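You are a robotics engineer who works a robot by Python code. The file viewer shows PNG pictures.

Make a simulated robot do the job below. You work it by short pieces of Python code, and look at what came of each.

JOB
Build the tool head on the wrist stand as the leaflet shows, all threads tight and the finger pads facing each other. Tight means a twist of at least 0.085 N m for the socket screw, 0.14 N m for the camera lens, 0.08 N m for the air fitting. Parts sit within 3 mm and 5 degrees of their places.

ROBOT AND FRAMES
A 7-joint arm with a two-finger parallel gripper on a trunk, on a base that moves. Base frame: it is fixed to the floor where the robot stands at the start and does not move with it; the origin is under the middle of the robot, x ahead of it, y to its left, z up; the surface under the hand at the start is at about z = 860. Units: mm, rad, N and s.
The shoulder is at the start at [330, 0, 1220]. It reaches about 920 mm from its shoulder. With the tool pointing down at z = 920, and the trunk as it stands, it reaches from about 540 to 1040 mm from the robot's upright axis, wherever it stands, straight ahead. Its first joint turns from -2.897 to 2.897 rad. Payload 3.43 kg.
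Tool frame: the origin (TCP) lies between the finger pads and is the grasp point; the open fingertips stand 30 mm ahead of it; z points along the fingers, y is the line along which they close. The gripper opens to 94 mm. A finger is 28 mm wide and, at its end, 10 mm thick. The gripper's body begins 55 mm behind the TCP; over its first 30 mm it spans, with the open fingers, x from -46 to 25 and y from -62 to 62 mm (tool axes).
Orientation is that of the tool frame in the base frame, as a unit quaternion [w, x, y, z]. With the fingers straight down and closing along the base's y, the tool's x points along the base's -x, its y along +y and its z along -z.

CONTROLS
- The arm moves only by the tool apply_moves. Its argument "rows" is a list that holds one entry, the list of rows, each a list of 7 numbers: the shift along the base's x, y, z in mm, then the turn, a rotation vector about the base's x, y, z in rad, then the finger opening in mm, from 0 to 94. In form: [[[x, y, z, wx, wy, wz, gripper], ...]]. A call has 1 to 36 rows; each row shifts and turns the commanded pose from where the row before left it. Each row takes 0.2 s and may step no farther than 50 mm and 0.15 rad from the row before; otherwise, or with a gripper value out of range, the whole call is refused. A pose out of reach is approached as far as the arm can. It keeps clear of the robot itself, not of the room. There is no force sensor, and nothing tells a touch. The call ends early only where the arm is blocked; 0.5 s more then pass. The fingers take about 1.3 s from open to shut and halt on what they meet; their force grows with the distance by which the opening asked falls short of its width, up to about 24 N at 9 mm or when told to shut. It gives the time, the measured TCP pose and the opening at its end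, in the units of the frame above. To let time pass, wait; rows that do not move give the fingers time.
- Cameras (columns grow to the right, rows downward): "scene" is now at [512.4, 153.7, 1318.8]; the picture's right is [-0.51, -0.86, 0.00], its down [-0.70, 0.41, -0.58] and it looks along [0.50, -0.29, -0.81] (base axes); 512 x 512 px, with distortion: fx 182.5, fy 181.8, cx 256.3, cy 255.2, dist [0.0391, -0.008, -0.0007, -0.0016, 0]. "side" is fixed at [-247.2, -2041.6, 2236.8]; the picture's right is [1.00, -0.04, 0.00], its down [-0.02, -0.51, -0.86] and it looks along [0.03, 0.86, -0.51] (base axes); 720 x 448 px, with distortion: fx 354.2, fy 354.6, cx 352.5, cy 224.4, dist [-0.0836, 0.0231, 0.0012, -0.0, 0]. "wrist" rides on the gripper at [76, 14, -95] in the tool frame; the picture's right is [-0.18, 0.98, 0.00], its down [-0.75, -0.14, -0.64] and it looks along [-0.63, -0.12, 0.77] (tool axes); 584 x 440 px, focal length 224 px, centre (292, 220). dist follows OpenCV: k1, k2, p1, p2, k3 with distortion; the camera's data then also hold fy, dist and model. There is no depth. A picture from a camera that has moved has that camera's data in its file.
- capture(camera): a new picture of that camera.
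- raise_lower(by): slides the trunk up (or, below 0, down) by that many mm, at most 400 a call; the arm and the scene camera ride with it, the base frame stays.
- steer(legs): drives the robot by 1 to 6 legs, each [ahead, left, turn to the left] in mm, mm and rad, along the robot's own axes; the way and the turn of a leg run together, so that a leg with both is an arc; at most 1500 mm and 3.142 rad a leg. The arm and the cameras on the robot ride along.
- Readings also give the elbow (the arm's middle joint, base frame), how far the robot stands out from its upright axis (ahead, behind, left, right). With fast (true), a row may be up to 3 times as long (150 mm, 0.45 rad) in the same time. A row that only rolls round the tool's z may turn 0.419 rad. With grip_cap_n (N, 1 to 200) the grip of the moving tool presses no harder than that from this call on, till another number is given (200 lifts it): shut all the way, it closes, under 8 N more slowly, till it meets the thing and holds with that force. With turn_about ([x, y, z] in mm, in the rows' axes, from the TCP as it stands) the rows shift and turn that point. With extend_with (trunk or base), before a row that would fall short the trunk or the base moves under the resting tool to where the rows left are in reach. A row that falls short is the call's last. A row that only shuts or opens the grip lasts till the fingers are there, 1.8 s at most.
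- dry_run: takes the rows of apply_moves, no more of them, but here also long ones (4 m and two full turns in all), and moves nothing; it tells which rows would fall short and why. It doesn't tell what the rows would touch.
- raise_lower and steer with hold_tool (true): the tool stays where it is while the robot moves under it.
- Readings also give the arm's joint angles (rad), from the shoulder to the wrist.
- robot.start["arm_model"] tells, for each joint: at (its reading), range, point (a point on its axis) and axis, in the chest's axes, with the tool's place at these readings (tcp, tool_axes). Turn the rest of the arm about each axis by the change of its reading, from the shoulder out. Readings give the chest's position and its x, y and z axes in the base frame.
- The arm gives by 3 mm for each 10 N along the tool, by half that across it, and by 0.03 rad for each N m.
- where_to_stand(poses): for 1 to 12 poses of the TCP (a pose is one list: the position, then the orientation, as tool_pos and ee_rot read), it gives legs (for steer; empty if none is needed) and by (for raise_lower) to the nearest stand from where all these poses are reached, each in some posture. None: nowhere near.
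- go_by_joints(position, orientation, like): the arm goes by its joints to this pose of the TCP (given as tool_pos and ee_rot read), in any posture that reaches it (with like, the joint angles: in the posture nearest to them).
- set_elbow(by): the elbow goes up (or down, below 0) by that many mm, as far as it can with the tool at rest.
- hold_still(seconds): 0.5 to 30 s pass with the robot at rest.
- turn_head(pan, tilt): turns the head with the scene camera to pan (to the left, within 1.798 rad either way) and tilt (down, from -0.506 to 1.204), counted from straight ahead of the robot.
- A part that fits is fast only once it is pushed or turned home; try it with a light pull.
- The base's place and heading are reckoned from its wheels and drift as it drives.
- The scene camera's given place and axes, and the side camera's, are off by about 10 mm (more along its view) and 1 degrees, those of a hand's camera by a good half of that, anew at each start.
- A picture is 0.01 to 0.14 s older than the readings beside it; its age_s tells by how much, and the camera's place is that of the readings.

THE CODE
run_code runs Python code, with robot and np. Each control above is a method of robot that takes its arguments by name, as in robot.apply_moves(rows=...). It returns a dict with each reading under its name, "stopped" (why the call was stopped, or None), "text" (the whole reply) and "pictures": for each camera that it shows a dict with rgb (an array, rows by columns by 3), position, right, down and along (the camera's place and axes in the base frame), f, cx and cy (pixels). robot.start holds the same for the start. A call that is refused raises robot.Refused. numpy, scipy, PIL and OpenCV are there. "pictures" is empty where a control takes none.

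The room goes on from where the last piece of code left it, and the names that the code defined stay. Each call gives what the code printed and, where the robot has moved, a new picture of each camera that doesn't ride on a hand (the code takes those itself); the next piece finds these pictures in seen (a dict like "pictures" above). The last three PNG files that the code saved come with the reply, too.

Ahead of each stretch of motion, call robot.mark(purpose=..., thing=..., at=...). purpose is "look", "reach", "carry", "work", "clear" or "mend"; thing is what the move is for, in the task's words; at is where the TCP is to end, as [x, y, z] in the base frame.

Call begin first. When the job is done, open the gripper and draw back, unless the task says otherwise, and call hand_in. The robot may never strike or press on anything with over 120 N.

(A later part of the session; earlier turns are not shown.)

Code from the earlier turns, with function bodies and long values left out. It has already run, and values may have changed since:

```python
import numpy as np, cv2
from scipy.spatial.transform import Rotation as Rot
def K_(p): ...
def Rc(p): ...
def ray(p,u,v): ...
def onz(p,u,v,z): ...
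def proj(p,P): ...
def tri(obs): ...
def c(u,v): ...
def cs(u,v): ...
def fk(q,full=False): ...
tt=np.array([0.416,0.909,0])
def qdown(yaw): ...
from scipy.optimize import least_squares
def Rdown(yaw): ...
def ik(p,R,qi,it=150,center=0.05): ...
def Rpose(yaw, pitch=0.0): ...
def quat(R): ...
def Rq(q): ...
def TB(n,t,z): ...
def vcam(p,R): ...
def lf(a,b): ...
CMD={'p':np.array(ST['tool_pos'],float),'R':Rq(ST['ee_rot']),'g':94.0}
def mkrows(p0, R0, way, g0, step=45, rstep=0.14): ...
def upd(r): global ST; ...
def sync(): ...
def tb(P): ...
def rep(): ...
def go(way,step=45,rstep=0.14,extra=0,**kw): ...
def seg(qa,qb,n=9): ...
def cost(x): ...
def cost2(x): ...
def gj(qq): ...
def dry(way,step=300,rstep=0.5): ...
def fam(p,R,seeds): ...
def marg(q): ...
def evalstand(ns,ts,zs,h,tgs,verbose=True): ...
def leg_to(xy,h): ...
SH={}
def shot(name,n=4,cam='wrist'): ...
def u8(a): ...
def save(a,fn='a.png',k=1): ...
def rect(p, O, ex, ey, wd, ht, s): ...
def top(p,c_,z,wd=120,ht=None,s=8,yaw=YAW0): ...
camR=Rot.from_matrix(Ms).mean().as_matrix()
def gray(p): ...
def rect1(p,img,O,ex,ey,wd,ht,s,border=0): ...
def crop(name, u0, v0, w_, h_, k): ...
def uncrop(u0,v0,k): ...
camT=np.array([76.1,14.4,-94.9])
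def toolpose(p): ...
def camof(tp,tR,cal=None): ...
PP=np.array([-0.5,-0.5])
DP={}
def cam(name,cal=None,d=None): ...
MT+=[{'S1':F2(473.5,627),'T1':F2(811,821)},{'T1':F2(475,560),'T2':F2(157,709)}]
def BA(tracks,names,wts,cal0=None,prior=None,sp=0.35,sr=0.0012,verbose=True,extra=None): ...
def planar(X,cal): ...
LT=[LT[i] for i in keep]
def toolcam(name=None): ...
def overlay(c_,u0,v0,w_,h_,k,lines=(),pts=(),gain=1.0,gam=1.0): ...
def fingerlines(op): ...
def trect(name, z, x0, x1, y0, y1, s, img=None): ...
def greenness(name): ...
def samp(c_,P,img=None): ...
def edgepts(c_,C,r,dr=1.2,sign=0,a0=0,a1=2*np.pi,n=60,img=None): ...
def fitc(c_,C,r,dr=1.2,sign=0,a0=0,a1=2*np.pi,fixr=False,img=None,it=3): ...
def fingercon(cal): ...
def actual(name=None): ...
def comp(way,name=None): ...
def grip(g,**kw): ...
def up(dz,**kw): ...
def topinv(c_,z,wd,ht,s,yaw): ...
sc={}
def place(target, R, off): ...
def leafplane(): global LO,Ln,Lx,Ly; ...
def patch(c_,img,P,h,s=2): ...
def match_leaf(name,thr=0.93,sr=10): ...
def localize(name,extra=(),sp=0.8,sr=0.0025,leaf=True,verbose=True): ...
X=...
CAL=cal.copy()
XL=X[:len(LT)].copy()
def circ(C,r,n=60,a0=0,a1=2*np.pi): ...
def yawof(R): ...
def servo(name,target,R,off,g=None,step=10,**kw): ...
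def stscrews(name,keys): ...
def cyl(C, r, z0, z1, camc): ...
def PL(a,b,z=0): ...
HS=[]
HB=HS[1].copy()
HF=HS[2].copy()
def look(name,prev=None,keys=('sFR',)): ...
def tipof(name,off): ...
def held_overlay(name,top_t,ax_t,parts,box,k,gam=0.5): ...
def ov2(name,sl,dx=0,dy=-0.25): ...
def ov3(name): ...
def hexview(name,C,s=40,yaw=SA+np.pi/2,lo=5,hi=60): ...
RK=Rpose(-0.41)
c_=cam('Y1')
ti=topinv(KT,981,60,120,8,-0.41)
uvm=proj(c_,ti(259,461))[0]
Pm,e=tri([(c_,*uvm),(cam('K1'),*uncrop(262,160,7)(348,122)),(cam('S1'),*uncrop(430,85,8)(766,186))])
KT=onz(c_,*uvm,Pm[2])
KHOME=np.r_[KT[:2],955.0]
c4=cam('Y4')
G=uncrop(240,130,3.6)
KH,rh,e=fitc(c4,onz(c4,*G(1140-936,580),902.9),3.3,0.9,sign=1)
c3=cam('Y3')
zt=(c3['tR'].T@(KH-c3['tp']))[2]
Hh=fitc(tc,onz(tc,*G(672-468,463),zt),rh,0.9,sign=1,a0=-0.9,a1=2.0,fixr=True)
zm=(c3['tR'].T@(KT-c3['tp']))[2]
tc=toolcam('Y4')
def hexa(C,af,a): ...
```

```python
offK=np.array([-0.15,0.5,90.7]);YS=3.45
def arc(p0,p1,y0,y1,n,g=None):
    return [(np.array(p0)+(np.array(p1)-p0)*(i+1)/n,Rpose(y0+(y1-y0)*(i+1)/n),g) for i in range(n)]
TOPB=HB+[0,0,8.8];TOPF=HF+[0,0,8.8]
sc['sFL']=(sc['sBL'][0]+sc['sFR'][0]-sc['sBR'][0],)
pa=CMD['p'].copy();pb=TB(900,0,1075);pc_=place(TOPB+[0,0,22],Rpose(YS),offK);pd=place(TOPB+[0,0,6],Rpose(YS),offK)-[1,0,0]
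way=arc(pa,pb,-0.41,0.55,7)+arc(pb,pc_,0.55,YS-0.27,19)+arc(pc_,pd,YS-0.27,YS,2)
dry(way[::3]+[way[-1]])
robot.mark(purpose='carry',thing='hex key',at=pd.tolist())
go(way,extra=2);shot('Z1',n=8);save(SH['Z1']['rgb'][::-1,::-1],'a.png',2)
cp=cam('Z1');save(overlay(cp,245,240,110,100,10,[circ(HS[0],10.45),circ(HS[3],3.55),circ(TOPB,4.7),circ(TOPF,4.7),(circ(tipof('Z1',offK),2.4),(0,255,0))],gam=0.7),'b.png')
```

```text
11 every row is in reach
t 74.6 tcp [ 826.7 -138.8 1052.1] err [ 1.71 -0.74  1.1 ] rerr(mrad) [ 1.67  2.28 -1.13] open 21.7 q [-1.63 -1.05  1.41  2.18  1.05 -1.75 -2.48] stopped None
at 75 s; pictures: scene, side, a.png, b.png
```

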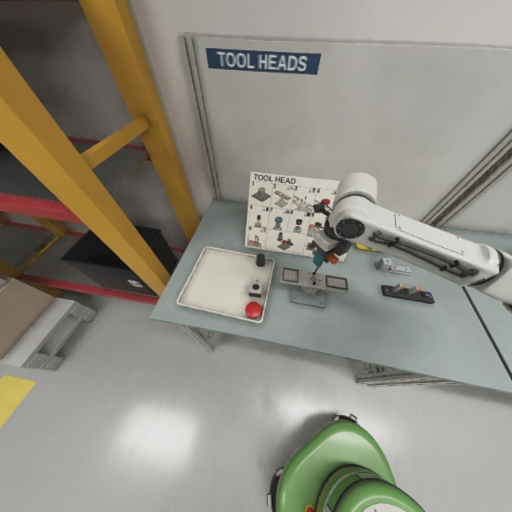

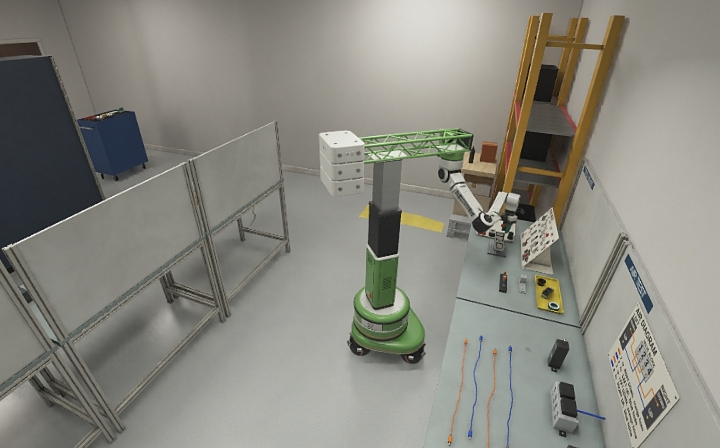

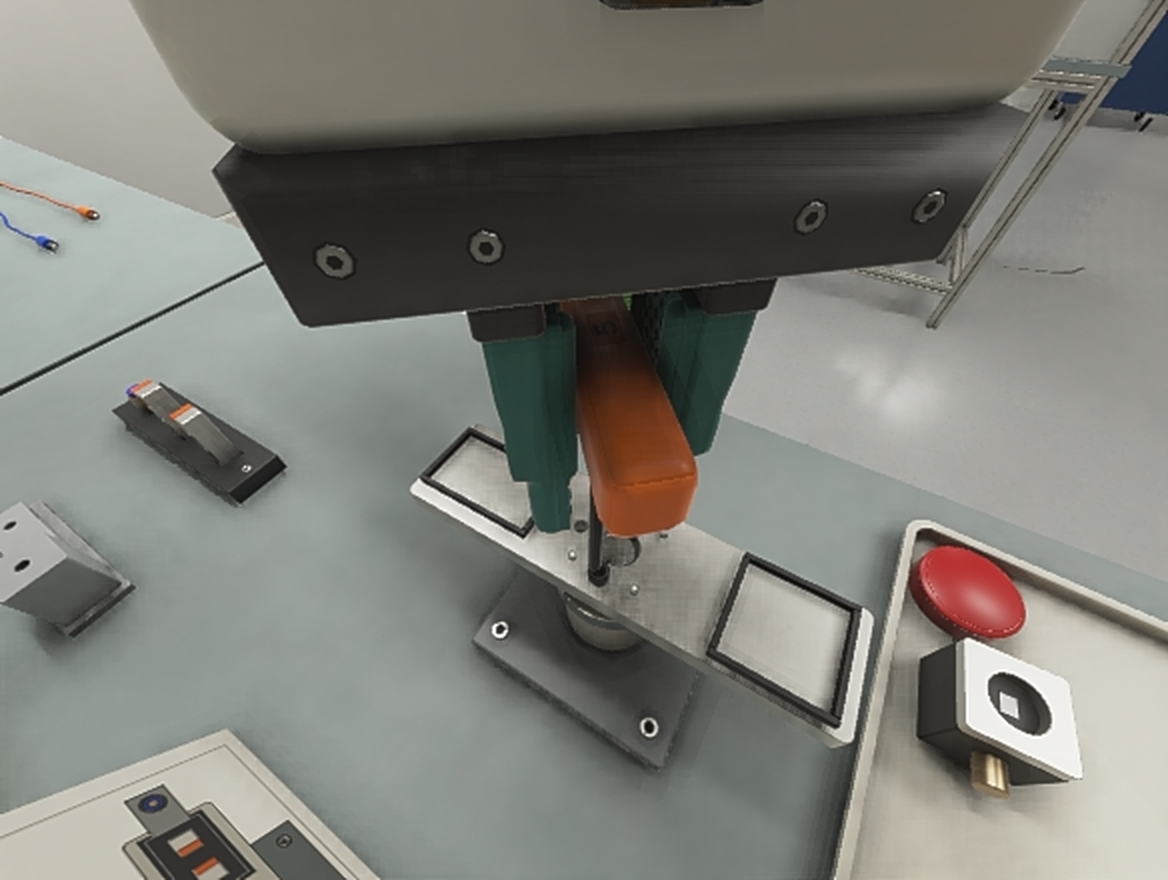

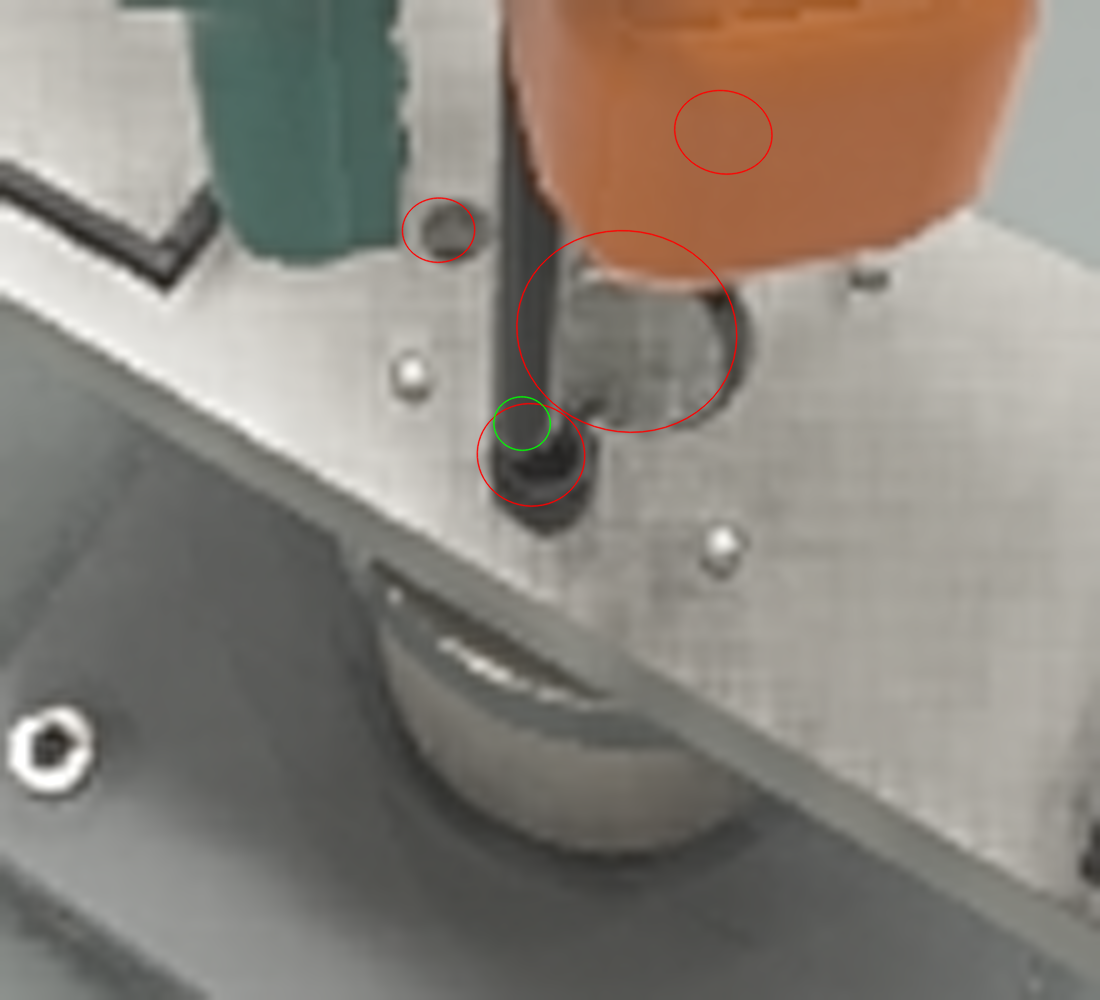

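```python
def visible(c_,P,key=False):
    return True
def feats(name,which):
    c_=cam(name);out=[]
    for k in which:
        if k[0]=='s': P,r_,dr,w_=sc[k][0],2.75,1.6,0.12
        elif k=='pin': P,r_,dr,w_=HS[3],3.53,1.3,0.12
        elif k=='ctr': P,r_,dr,w_=HS[0],10.4,1.3,0.2
        u=proj(c_,P)[0]
        if not(8<u[0]<576 and 8<u[1]<432): continue
        if k[0]=='s':
            # darkest spot near the prediction starts the fit
            g=cv2.GaussianBlur(top(c_,P,P[2],8,8,5,0).mean(2),(0,0),4)-cv2.GaussianBlur(top(c_,P,P[2],8,8,5,0).mean(2),(0,0),12);j,i=np.unravel_index(g.argmin(),g.shape);P0=topinv(P,P[2],8,8,5,0)(i,j)
        else: P0=P
        try: C,rr,e=fitc(c_,P0,r_,1.0 if k[0]=='s' else dr,sign=1,fixr=(k=='ctr'))
        except Exception: continue
        if abs(rr-r_)<0.4 and e<0.25 and np.linalg.norm(C-P)<3: out.append((P,proj(c_,C)[0],w_,k))
    return out
def loc2(name,which,prev=None):
    if prev: DP[name]=DP[prev].copy()
    f_=feats(name,which);localize(name,f_,verbose=False);f_=feats(name,which);print([f[3] for f in f_],end=' ');localize(name,f_);return cam(name)
cp=loc2('Z1',['sBL','sBR','pin','ctr'])
def headfit(name,T):
    c_=cam(name);a=yawof(c_['tR'])
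    # side edges and near lower edge of the head
    return fitc(c_,T,4.7,0.8,sign=1,a0=a-1.9,a1=a-0.9,fixr=True)
print('tip-top',tipof('Z1',offK)-TOPB)
def keyview(name,T,k=18,gam=0.6):
    c_=cam(name);u=np.array([583,439])-proj(c_,T)[0];u0,v0=int(u[0]-13),int(u[1]-22)
    return overlay(c_,u0,v0,26,36,k,[circ(T,4.7),circ(T-[0,0,5.64],4.7),(circ(tipof(name,offK),2.4),(0,255,0))],gam=gam)
save(np.hstack([keyview('Z1',TOPB,26),overlay(cam('Z1'),262,250,56,52,18,[circ(HS[0],10.45),circ(HS[3],3.55)],gam=0.7)]),'a.png')
```

```text
['sBL', 'sBR', 'pin', 'ctr'] Z1 n 8 d [ 0.24 -2.29  0.98  9.68 -5.52  4.39] sd [0.34 0.21 0.25] med 0.15 extra [0.38 0.33 0.45 0.72]
tip-top [ 1.32 -2.24  8.27]
at 75 s; pictures: a.png
```

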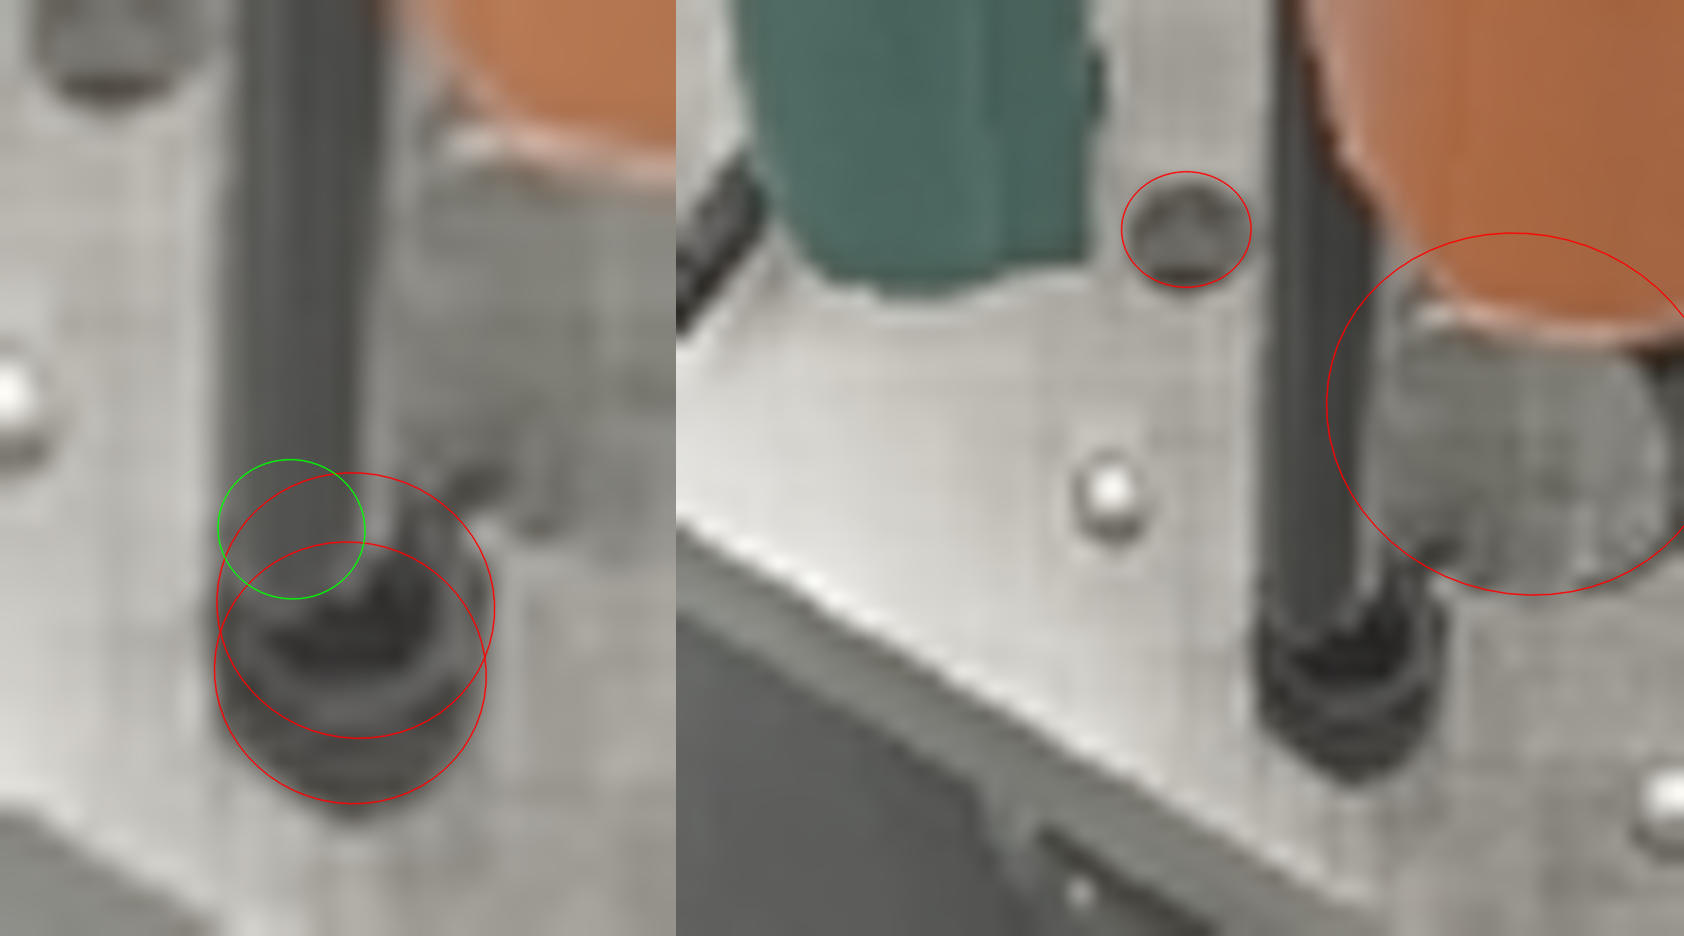

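```python
def BA2(tracks,wts,names,X0,nplanar,sp=0.8,sr=0.003,its=8,verbose=True,hcon=()):
    nv=len(names);npnt=len(tracks);base={n:toolpose(SH[n]) for n in names}
    vi=[];pi=[];U=[]
    for i,t in enumerate(tracks):
        for n,u in t.items():
            if n in names: vi.append(names.index(n));pi.append(i);U.append(u)
    vi=np.array(vi);pi=np.array(pi);U=np.array(U);W=wts[pi]
    TP=np.array([base[n][0] for n in names]);TR=np.array([base[n][1] for n in names])
    def rp(cal,d,X):
        R=Rot.from_rotvec(d[:,3:]).as_matrix()@TR;M=R@camR@Rot.from_rotvec(cal[3:6]).as_matrix();o=TP+d[:,:3]+R@(camT+cal[:3])
        c_=np.einsum('nij,ni->nj',M[vi],X[pi]-o[vi]);return (c_[:,:2]/c_[:,2:]*(224.2+cal[6])+[292+PP[0],220+PP[1]]-U)/W[:,None]
    cal=CAL.copy();d=np.array([DP.get(n,np.zeros(6)) for n in names]);X=X0.copy();pl=np.zeros(3);N=7+6*nv+3*npnt+3;no=len(vi);h=1e-5
    pr=np.array([4,4,4,.007,.007,.007,0.3]);sv=np.tile([sp]*3+[sr]*3,nv);ox=7+6*nv
    for it in range(its):
        r=rp(cal,d,X);J=np.zeros((no,2,N));ar=np.arange(no)
        for j in range(7): e=np.zeros(7);e[j]=h;J[:,:,j]=(rp(cal+e,d,X)-r)/h
        for j in range(6): e=np.zeros(6);e[j]=h;J[ar,:,7+6*vi+j]=(rp(cal,d+e,X)-r)/h
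        for j in range(3): e=np.zeros(3);e[j]=h;J[ar,:,ox+3*pi+j]=(rp(cal,d,X+e)-r)/h
        w_=np.repeat(1/(1+(r**2).sum(1)/9),2);J=J.reshape(-1,N);r=r.ravel()
        H=J.T@(J*w_[:,None]);g=J.T@(r*w_)
        H[range(7),range(7)]+=1/pr**2;g[:7]+=cal/pr**2;k=np.arange(7,ox);H[k,k]+=1/sv**2;g[k]+=d.ravel()/sv**2
        f0=fingercon(cal);Jf=np.array([(fingercon(cal+np.eye(7)[j]*h)-f0)/h for j in range(7)]).T;H[:7,:7]+=Jf.T@Jf;g[:7]+=Jf.T@f0
        Q=X[:nplanar]-LO;nv_=Ln-pl[1]*Lx-pl[2]*Ly;rr=(Q@nv_-pl[0])/0.1;Jp=np.zeros((nplanar,N))
        for j in range(3): Jp[range(nplanar),ox+3*np.arange(nplanar)+j]=nv_[j]/0.1
        Jp[:,-3]=-10;Jp[:,-2]=-Q@Lx*10;Jp[:,-1]=-Q@Ly*10;H+=Jp.T@Jp;g+=Jp.T@rr
        for a,b in hcon:
            jj=np.zeros(N);jj[ox+3*a+2]=10;jj[ox+3*b+2]=-10;H+=np.outer(jj,jj);g+=jj*(X[a,2]-X[b,2])*10
        k=np.arange(ox,N-3);H[k,k]+=1e-4
        dx=-np.linalg.solve(H,g);cal+=dx[:7];d+=dx[7:ox].reshape(nv,6);X+=dx[ox:-3].reshape(-1,3);pl+=dx[-3:]
    e=np.linalg.norm(rp(cal,d,X)*W[:,None],axis=1)
    if verbose:
        print('cal',cal*[1,1,1,1e3,1e3,1e3,1],'sd',np.sqrt(np.diag(np.linalg.inv(H)))[:7]*[1,1,1,1e3,1e3,1e3,1],f0)
        for k,n in enumerate(names): print(n,d[k]*[1,1,1,1e3,1e3,1e3],'n',(vi==k).sum(),'med',np.median(e[vi==k]).round(2),'pts',e[(vi==k)&(pi>=nplanar)])
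    return cal,dict(zip(names,d)),X
FT={k:{} for k in ('sBL','sBR','sFR','sFL','pin','ctr','hB','hF')}
for k in ('sBL','sBR','sFR'): FT[k]['S1']=proj(cam('S1'),sc[k][0])[0]
FT['sBL']['T1']=MT[8]['T1']
for n,which in dict(P1=['sFR'],P3=['sFR'],P4=['sFR','sFL','pin','ctr'],A1=['sFR','sFL','pin'],A6=['sFR','sFL','pin'],B4=['sFR','pin','ctr'],B1=['sFR','sFL','pin'],B2=['sFR','sFL','pin'],Z1=['sBL','sBR','pin']).items():
    for f in feats(n,which): FT[f[3]][n]=f[1]
    for i,u in match_leaf(n).items(): LT[i][n]=u
for n in ('Y1','Y4'):
    for i,u in match_leaf(n).items(): LT[i][n]=u
FT['hB']['P4']=proj(cam('P4'),HB)[0];FT['hF']['P4']=proj(cam('P4'),HF)[0]
print({k:list(v) for k,v in FT.items()})
keys=list(FT);NL=len(LT)
X0=np.r_[XL,[sc[k][0] for k in keys[:4]],[HS[3],HS[0],HB,HF],X[len(LT):len(LT)+4]]
names=['L1','L3','S1','T1','T2','T3','P1','P3','P4','A1','A6','B4','B1','B2','Z1','Y1','Y4']
hc=[(NL,NL+1),(NL,NL+2),(NL,NL+3),(NL+4,NL+5),(NL+4,NL+6),(NL+4,NL+7)]
cal,dp,XX=BA2(LT+[FT[k] for k in keys]+MT[:4],np.r_[np.full(NL,0.15),np.full(12,0.12)],names,X0,NL,hcon=hc);print(XX[NL:])
```

```text
{'sBL': ['S1', 'T1', 'Z1'], 'sBR': ['S1', 'Z1'], 'sFR': ['S1', 'P1', 'P3', 'P4', 'A1', 'A6', 'B4', 'B1', 'B2'], 'sFL': ['P4', 'A1', 'A6', 'B1', 'B2'], 'pin': ['P4', 'A1', 'A6', 'B4', 'B1', 'B2', 'Z1'], 'ctr': ['P4', 'B4'], 'hB': ['P4'], 'hF': ['P4']}
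cal [2.87 4.94 5.43 3.14 2.43 1.75 0.  ] sd [0.28 0.23 0.26 1.12 1.36 1.18 0.16] [ 1.8   0.4   2.32 -0.4 ]
L1 [-0.77  0.96 -0.44 -0.4   2.33 -0.36] n 60 med 0.04 pts []
L3 [-1.34  1.25 -0.46  0.2   0.89 -0.88] n 139 med 0.05 pts []
S1 [ 1.79 -0.07  0.2  -0.35 -5.97 -0.78] n 85 med 0.05 pts [0.12 0.1  0.1 ]
T1 [ 0.31 -0.87  0.37  0.46 -0.82 -5.99] n 30 med 0.04 pts [0.06 0.03 0.01 0.04 0.01]
T2 [ 0.07  0.46  0.12  0.5  -0.03 -0.02] n 4 med 0.01 pts [0.03 0.01 0.01 0.01]
T3 [-0.12 -0.54 -0.2  -0.42  0.17 -0.35] n 4 med 0.02 pts [0.04 0.01 0.02 0.  ]
P1 [ 0.95 -0.45  0.75 -0.99 -0.89  1.56] n 38 med 0.03 pts [0.02]
P3 [-0.3  -0.27 -0.24  0.4   0.82 -0.01] n 28 med 0.03 pts [0.02]
P4 [-0.73  0.47 -1.12 -0.92  0.49 -1.07] n 42 med 0.02 pts [0.04 0.05 0.07 0.09 0.   0.  ]
A1 [ 0.42  0.29  0.12  0.86 -0.56  1.65] n 54 med 0.03 pts [0.04 0.02 0.03]
A6 [-0.23  0.23  0.31  0.17 -0.07  1.28] n 54 med 0.02 pts [0.07 0.06 0.04]
B4 [ 0.19 -0.13 -0.03 -0.56 -0.46  0.42] n 38 med 0.02 pts [0.07 0.05 0.08]
B1 [ 0.16 -0.18  0.29 -0.65 -0.4   0.04] n 61 med 0.04 pts [0.2  0.12 0.08]
B2 [-0.66 -0.8   0.12 -0.67  0.37  0.78] n 58 med 0.04 pts [0.8  0.14 0.04]
Z1 [ 0.6  -0.64 -0.15  1.43 -0.9   0.93] n 11 med 0.04 pts [0.06 0.1  0.13]
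Y1 [-0.38  0.69 -0.23  2.41  1.6  -0.46] n 17 med 0.02 pts []
Y4 [ 0.05 -0.43  0.59  1.42 -0.61  0.31] n 16 med 0.03 pts []
[[ 871.06 -105.65  873.29]
 [ 833.56 -192.15  873.26]
 [ 747.33 -155.    873.32]
 [ 784.32  -68.43  873.29]
 [ 800.86 -149.31  944.47]
 [ 809.11 -130.12  944.47]
 [ 826.77 -137.62  944.47]
 [ 791.71 -122.42  944.47]
 [ 921.24  162.84  874.07]
 [ 935.99  174.93  873.82]
 [ 906.43  151.    873.95]
 [ 934.38  146.56  874.06]]
at 75 s; pictures: none, as the robot has not moved
```

```python
CAL=cal.copy();DP.update(dp);XL=XX[:NL].copy();leafplane()
for j,k in enumerate(keys[:4]): sc[k]=(XX[NL+j],)
HS=[XX[NL+5],XX[NL+6],XX[NL+7],XX[NL+4]];HB=HS[1].copy();HF=HS[2].copy();PC=HS[0].copy();ZP=PC[2]
def silpts(name,T,r,hh,parts):
    c_=cam(name);a=np.arctan2(*(T-c_['position'])[1::-1]);out=[]
    if 'far' in parts: out.append((c_,0,edgepts(c_,T,r,0.8,1,a-1.45,a+1.45,30)[0]))
    if 'near' in parts: out.append((c_,hh,edgepts(c_,T-[0,0,hh],r,0.8,1,a+np.pi-1.45,a+np.pi+1.45,30)[0]))
    if 'nearside' in parts:
        out.append((c_,hh,np.r_[edgepts(c_,T-[0,0,hh],r,0.8,1,a+np.pi-1.5,a+np.pi-0.6,10)[0],edgepts(c_,T-[0,0,hh],r,0.8,1,a+np.pi+0.6,a+np.pi+1.5,10)[0]]))
    return out
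def fitcyl(T,r,hh,views,fixz=False,fixr=True):
    T=np.array(T,float)
    for it in range(3):
        S=[s for n,p_ in views.items() for s in silpts(n,T,r,hh,p_)]
        def f(x):
            o=[]
            for c_,dz,P in S:
                z=(T[2] if fixz else x[2])-dz;O=c_['position'];Q=O+(P-O)*((z-O[2])/(P[:,2]-O[2]))[:,None];o.append(np.linalg.norm(Q[:,:2]-x[:2],axis=1)-(r if fixr else x[3]))
            return np.concatenate(o)
        s_=least_squares(f,np.r_[T,r],loss='cauchy',f_scale=0.15);T=np.r_[s_.x[:2],T[2] if fixz else s_.x[2]];r=r if fixr else s_.x[3]
    return T,r,np.median(np.abs(s_.fun))
print(fitcyl(HB+[0,0,9],4.7,5.64,{'B4':['far','nearside'],'A6':['far','nearside'],'B1':['far'],'Z1':['nearside']}),HB)
print(fitcyl(HB+[0,0,9],4.7,5.64,{'B4':['far','nearside'],'A6':['far','nearside'],'B1':['far'],'Z1':['nearside']},fixr=False),HB)
print(fitcyl(HF+[0,0,9],4.7,5.64,{'B4':['far','nearside']}),HF)
TOPB=fitcyl(HB+[0,0,9],4.7,5.64,{'B4':['far','nearside'],'A6':['far','nearside'],'B1':['far'],'Z1':['nearside']})[0]
TOPF=fitcyl(np.r_[HF[:2],TOPB[2]],4.7,5.64,{'B4':['far','nearside']},fixz=True)[0];print(TOPB,TOPF)
tc=toolcam('Y4');offK=fitc(tc,offK,2.5,0.9,sign=1,a0=-1.4,a1=1.6,fixr=True)[0];print(offK)
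print(tipof('Z1',offK)-TOPB);save(keyview('Z1',TOPB,26),'a.png')
```

```text
(array([ 826.74, -137.98,  954.37]), 4.7, np.float64(0.09609303230820476)) [ 826.77 -137.62  944.47]
(array([ 826.74, -137.97,  954.28]), np.float64(4.772568531705694), np.float64(0.0986530953580802)) [ 826.77 -137.62  944.47]
(array([ 791.6 , -123.34,  955.1 ]), 4.7, np.float64(0.05183590469916277)) [ 791.71 -122.42  944.47]
[ 826.74 -137.98  954.37] [ 791.76 -122.96  954.37]
[ 0.05  0.57 90.7 ]
[ 0.73 -1.95  7.07]
at 75 s; pictures: a.png
```

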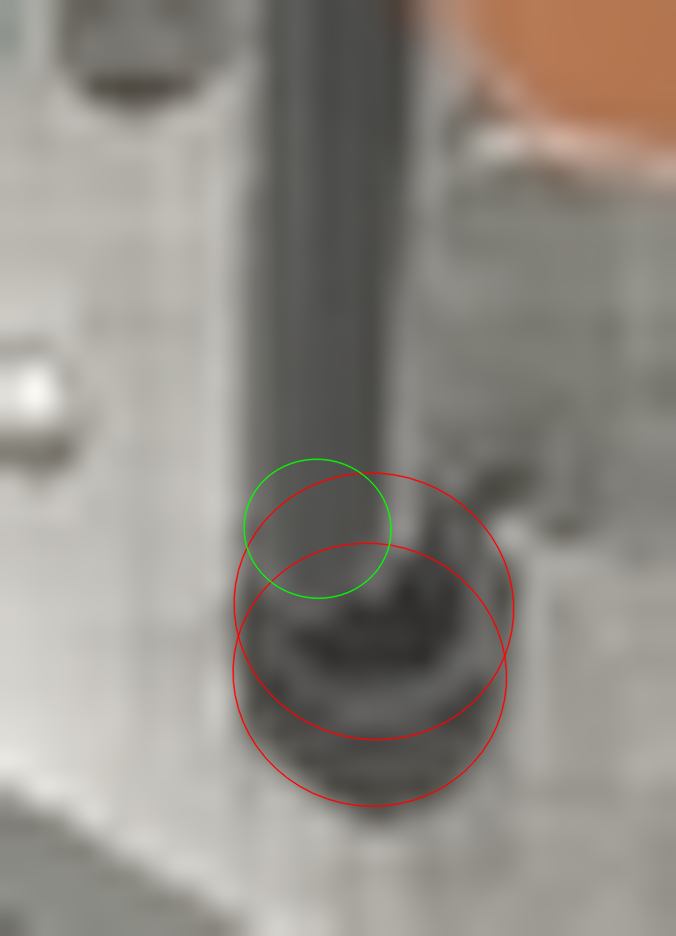

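```python
YS=3.8;WK=['sBL','sBR','sFR','sFL','pin']
def keyaim(name,T,dz,yaw,**kw):
    return servo(name,T+[0,0,dz],Rpose(yaw),offK,extra=2,**kw)
def klook(name,prev,T,n=6):
    shot(name,n=n);loc2(name,WK,prev);d=tipof(name,offK)-T;print('   tip-top',d,'yaw',round(yawof(cam(name)['tR'])%(2*np.pi),3));return d
robot.mark(purpose='work',thing='socket screw',at=(TOPB+[0,0,88]).tolist())
keyaim('Z1',TOPB,2.5,YS,step=3);d=klook('Z2','Z1',TOPB)
keyaim('Z2',TOPB,0.8,YS,step=3);d=klook('Z3','Z2',TOPB)
save(np.hstack([keyview(n,TOPB,22) for n in ('Z2','Z3')]),'a.png')
```

```text
t 75.8 tcp [ 825.4 -137.4 1045.9] err [ 1.45 -1.39 -0.53] rerr(mrad) [ 3.02 -0.29 -4.21] open 21.7 q [-1.63 -1.04  1.4   2.18  1.04 -1.73 -2.83] stopped None
['sBL', 'sBR', 'sFR', 'pin'] Z2 n 20 d [ 1.17 -0.13  1.14  0.61 -0.34 -0.86] sd [0.26 0.18 0.18] med 0.1 extra [0.2  0.18 0.52 0.27]
   tip-top [ 0.31 -0.01  2.45] yaw 3.796
t 76.5 tcp [ 825.6 -137.6 1046. ] err [ 1.95 -1.54  1.22] rerr(mrad) [ 1.06 -2.95 -2.23] open 21.7 q [-1.62 -1.04  1.39  2.18  1.03 -1.73 -2.83] stopped None
['sBL', 'sBR', 'sFR', 'pin'] Z3 n 20 d [ 1.29  0.18 -0.13 -0.57  3.42 -0.1 ] sd [0.26 0.17 0.19] med 0.1 extra [0.11 0.13 0.97 0.31]
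   tip-top [0.65 0.07 1.01] yaw 3.803
at 77 s; pictures: scene, side, a.png
```

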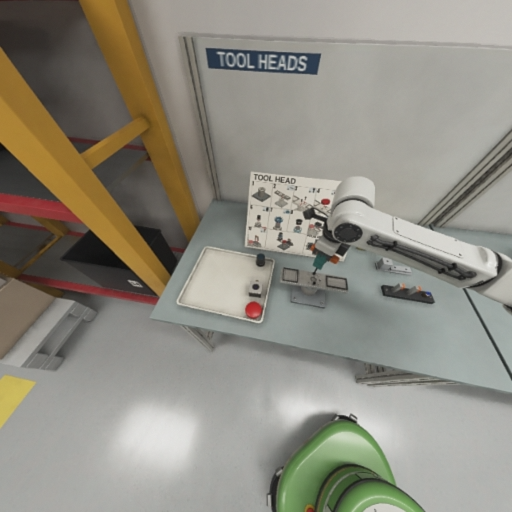

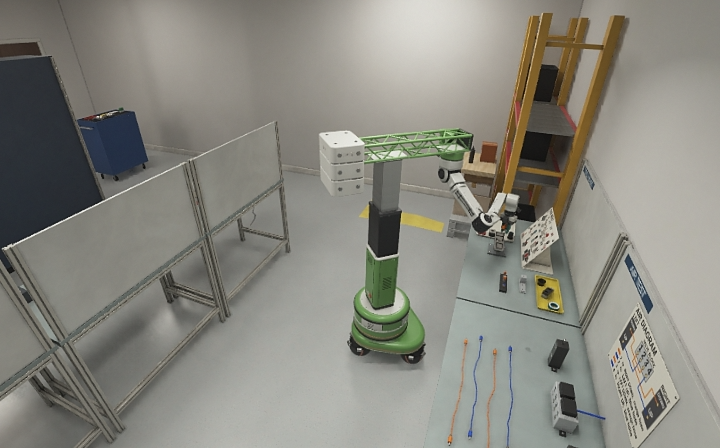

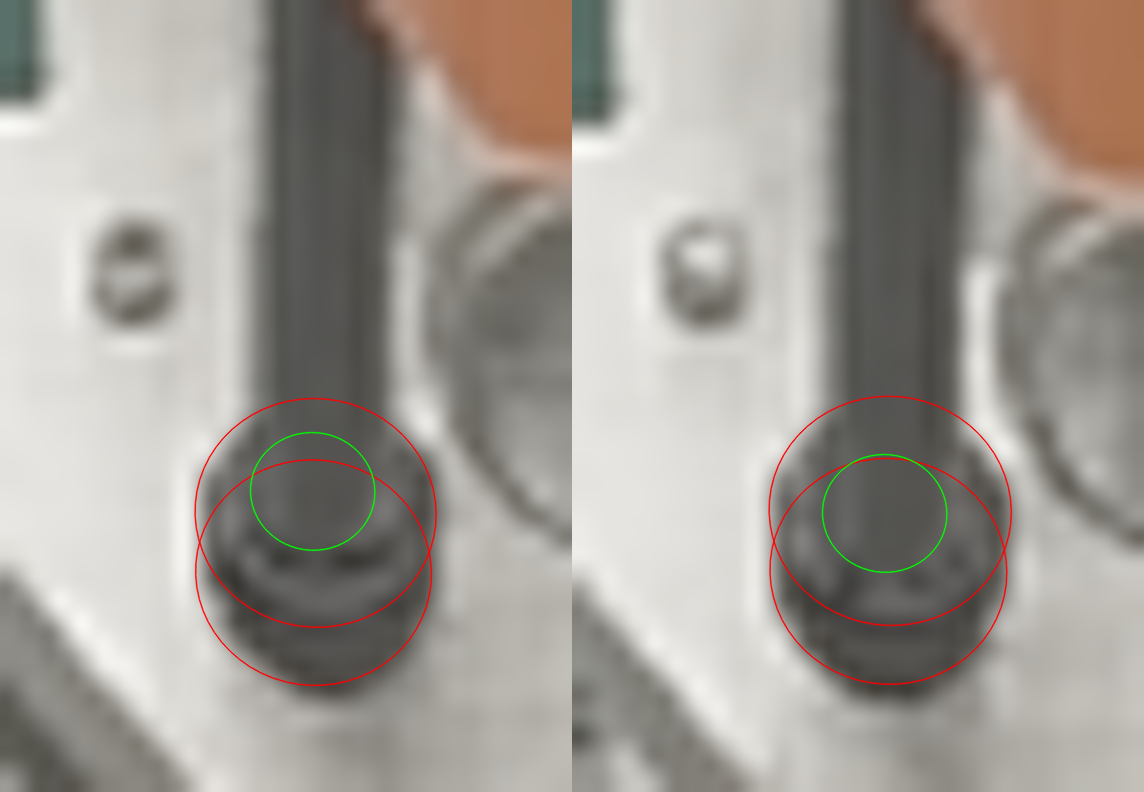

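```python
def roll(ang,per=0.41,extra=1,**kw):
    # ang>0: clockwise from above (tightening), pure roll about the commanded tool z
    n=int(np.ceil(abs(ang)/per-1e-9));z=CMD['R'][:,2];rv=z*ang/n
    rows=[[0,0,0,*map(float,rv),CMD['g']]]*n+[[0,0,0,0,0,0,CMD['g']]]*extra
    r=upd(robot.apply_moves(rows=[rows],**kw))
    if r['stopped']: print('STOPPED',r['text']);sync()
    else: CMD['R']=Rot.from_rotvec(z*ang).as_matrix()@CMD['R']
    rep();return r
keyaim('Z3',TOPB,-3.0,YS,step=1.5);d=klook('Z4','Z3',TOPB)
roll(1.1,per=0.14,extra=2);d=klook('Z5','Z4',TOPB)
save(np.hstack([keyview(n,TOPB,22) for n in ('Z4','Z5')]),'a.png')
```

```text
t 77.6 tcp [ 825.4 -137.6 1046. ] err [ 2.24 -1.23  5.23] rerr(mrad) [-4.06 -9.83  0.5 ] open 21.7 q [-1.62 -1.04  1.39  2.18  1.03 -1.73 -2.83] stopped None
['sBL', 'sBR', 'pin'] Z4 n 20 d [ 0.92  0.27  0.    0.75 -0.76  0.56] sd [0.28 0.17 0.22] med 0.06 extra [0.1  0.14 0.14]
   tip-top [0.45 0.05 0.68] yaw 3.803
t 79.7 tcp [ 825.4 -137.8 1045.7] err [ 2.24 -1.43  4.93] rerr(mrad) [ 2.05 -5.1  -5.25] open 21.7 q [-1.62 -0.9   1.48  2.17  0.95 -1.86 -1.81] stopped None
['sBL', 'sBR', 'sFL', 'pin'] Z5 n 0 d [ 0.12  0.26 -0.78 -1.21 -3.02  3.42] sd [0.29 0.23 0.31] med 0.37 extra [0.52 0.22 1.31 0.04]
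   tip-top [-1.11 -0.12 -0.48] yaw 2.701
at 80 s; pictures: scene, side, a.png
```

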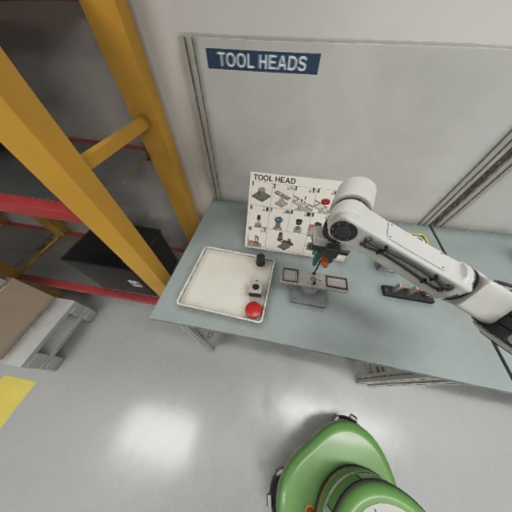

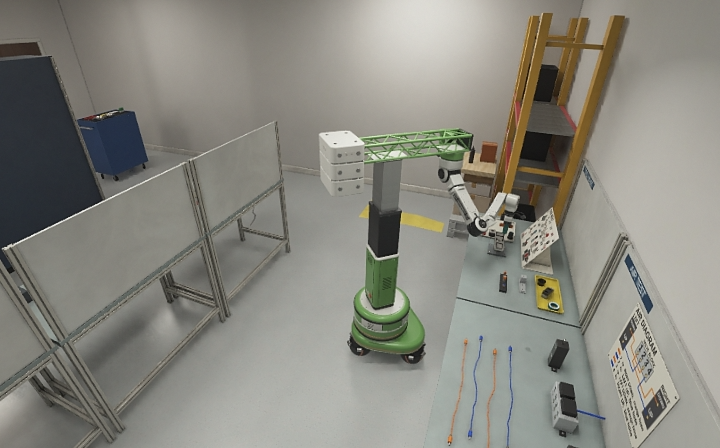

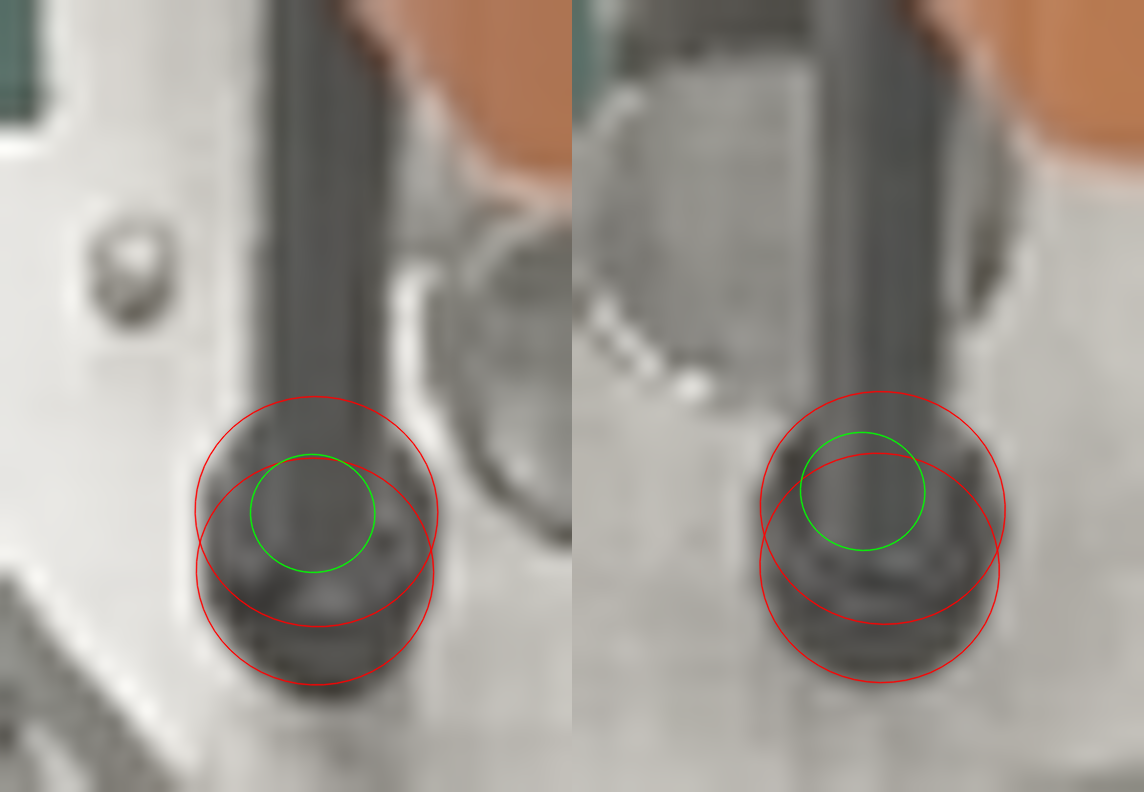

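```python
up(1.5);roll(1.5,per=0.14,extra=2);d=klook('Z6','Z5',TOPB)
save(np.hstack([keyview(n,TOPB,22) for n in ('Z5','Z6')]+[crop('Z6',285,262,26,36,22)*3]),'a.png')
```

```text
t 80.1 tcp [ 825.5 -137.8 1045.7] err [ 2.34 -1.43  3.43] rerr(mrad) [ 4.44 -3.58 -5.25] open 21.7 q [-1.62 -0.9   1.48  2.17  0.95 -1.86 -1.81] stopped None
t 82.8 tcp [ 825.7 -137.1 1045.5] err [ 2.54 -0.73  3.23] rerr(mrad) [ 0.76 -6.4  -0.07] open 21.7 q [-1.62 -0.88  1.49  2.17  0.93 -1.88 -0.33] stopped None
['sBL', 'sBR', 'sFR', 'sFL', 'pin'] Z6 n 71 d [-0.62  0.2   0.01 -0.44 -0.48  1.39] sd [0.09 0.1  0.11] med 0.06 extra [0.11 0.25 0.02 0.03 0.14]
   tip-top [-1.12  1.09  0.21] yaw 1.203
at 83 s; pictures: scene, side, a.png
```

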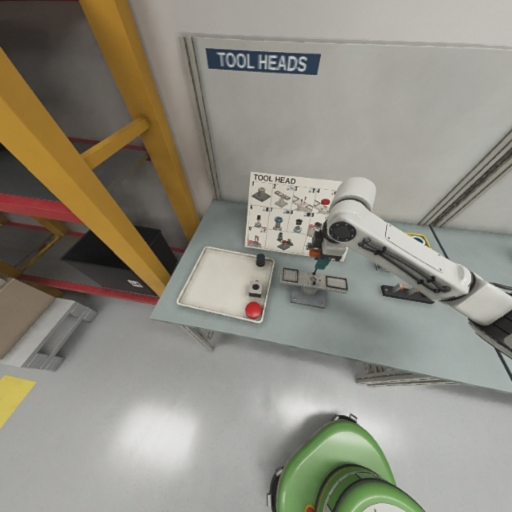

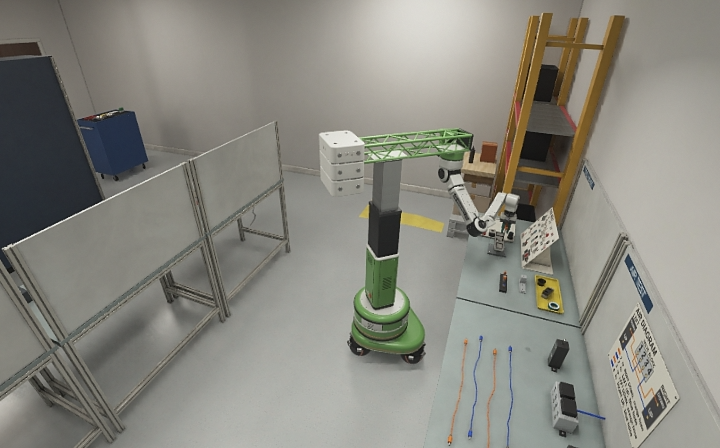

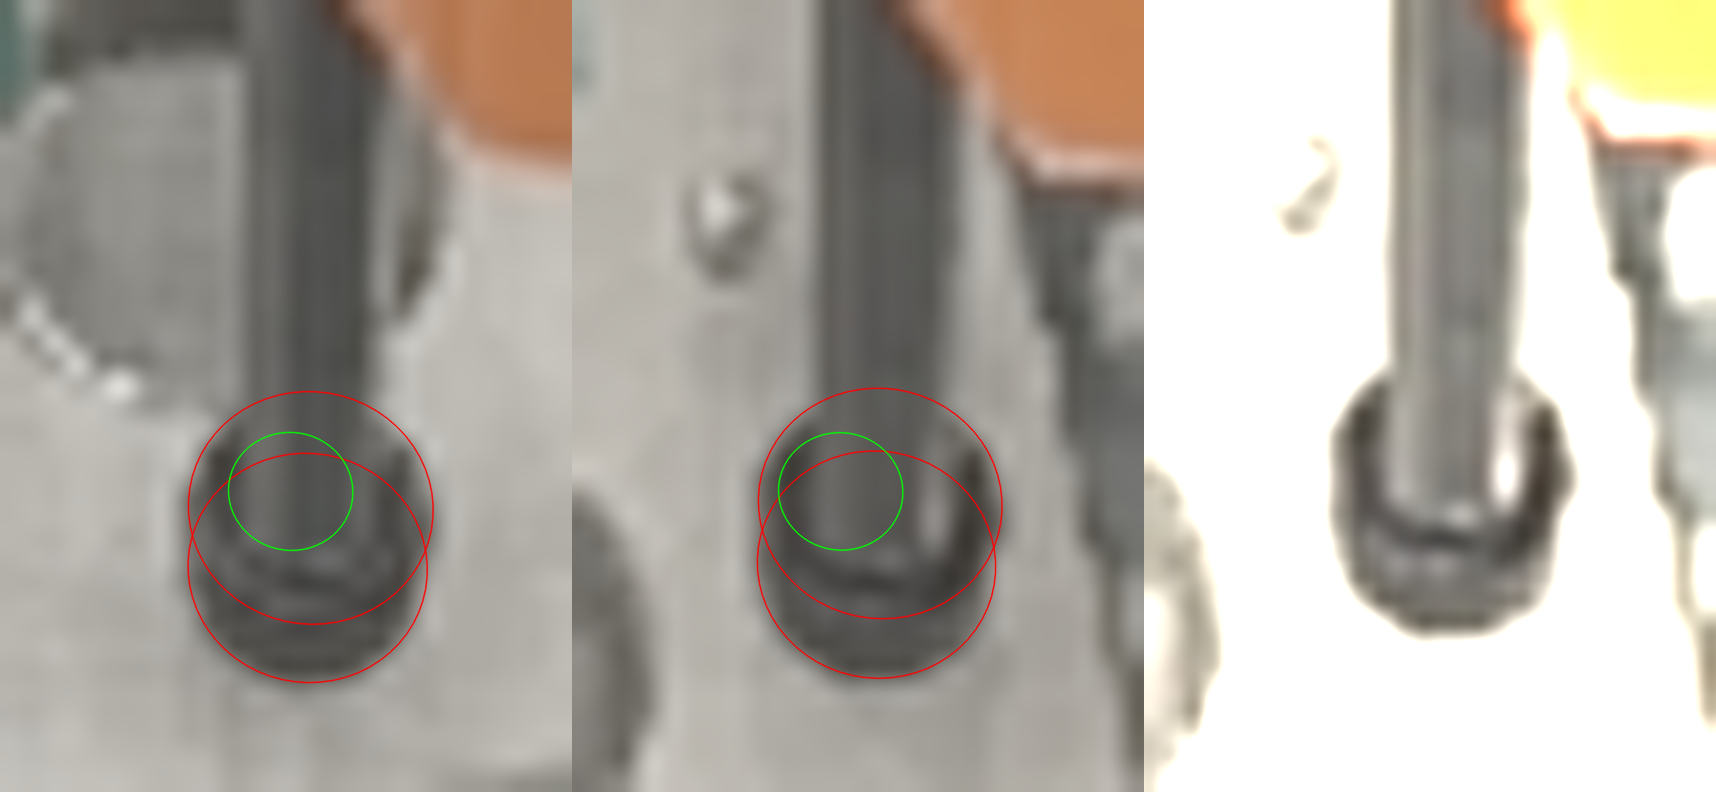

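```python
roll(1.45,per=0.3,extra=2);d=klook('Z7','Z6',TOPB)
roll(1.55,per=0.3,extra=2);d=klook('Z8','Z7',TOPB)
save(np.hstack([keyview(n,TOPB,22) for n in ('Z7','Z8')]),'a.png')
save(np.hstack([crop(n,240,130,130,170,4) for n in ('Z1','Z6','Z8')]),'b.png')
```

```text
t 84.3 tcp [ 825.3 -138.3 1045.2] err [ 2.14 -1.93  2.93] rerr(mrad) [ 2.   -8.75 -1.74] open 21.7 q [-1.61 -0.87  1.49  2.17  0.93 -1.88  1.12] stopped None
['sFR', 'sFL', 'pin'] Z7 n 54 d [ 0.63  0.75 -0.18  1.54  1.92  7.7 ] sd [0.08 0.1  0.14] med 0.07 extra [0.04 0.02 0.08]
   tip-top [-0.47  1.32  0.15] yaw 6.038
t 86.0 tcp [ 824.7 -136.6 1042.7] err [ 1.54 -0.23  0.43] rerr(mrad) [-0.38 -7.5  -5.64] open 21.7 q [-1.61 -0.84  1.51  2.16  0.9  -1.91  2.65] stopped None
['sBL', 'sBR'] Z8 n 44 d [ 1.09 -0.02  0.17 -0.24 -1.71  1.21] sd [0.22 0.18 0.21] med 0.06 extra [0.13 0.14]
   tip-top [ 0.08  1.18 -1.58] yaw 4.48
at 86 s; pictures: scene, side, a.png, b.png
```

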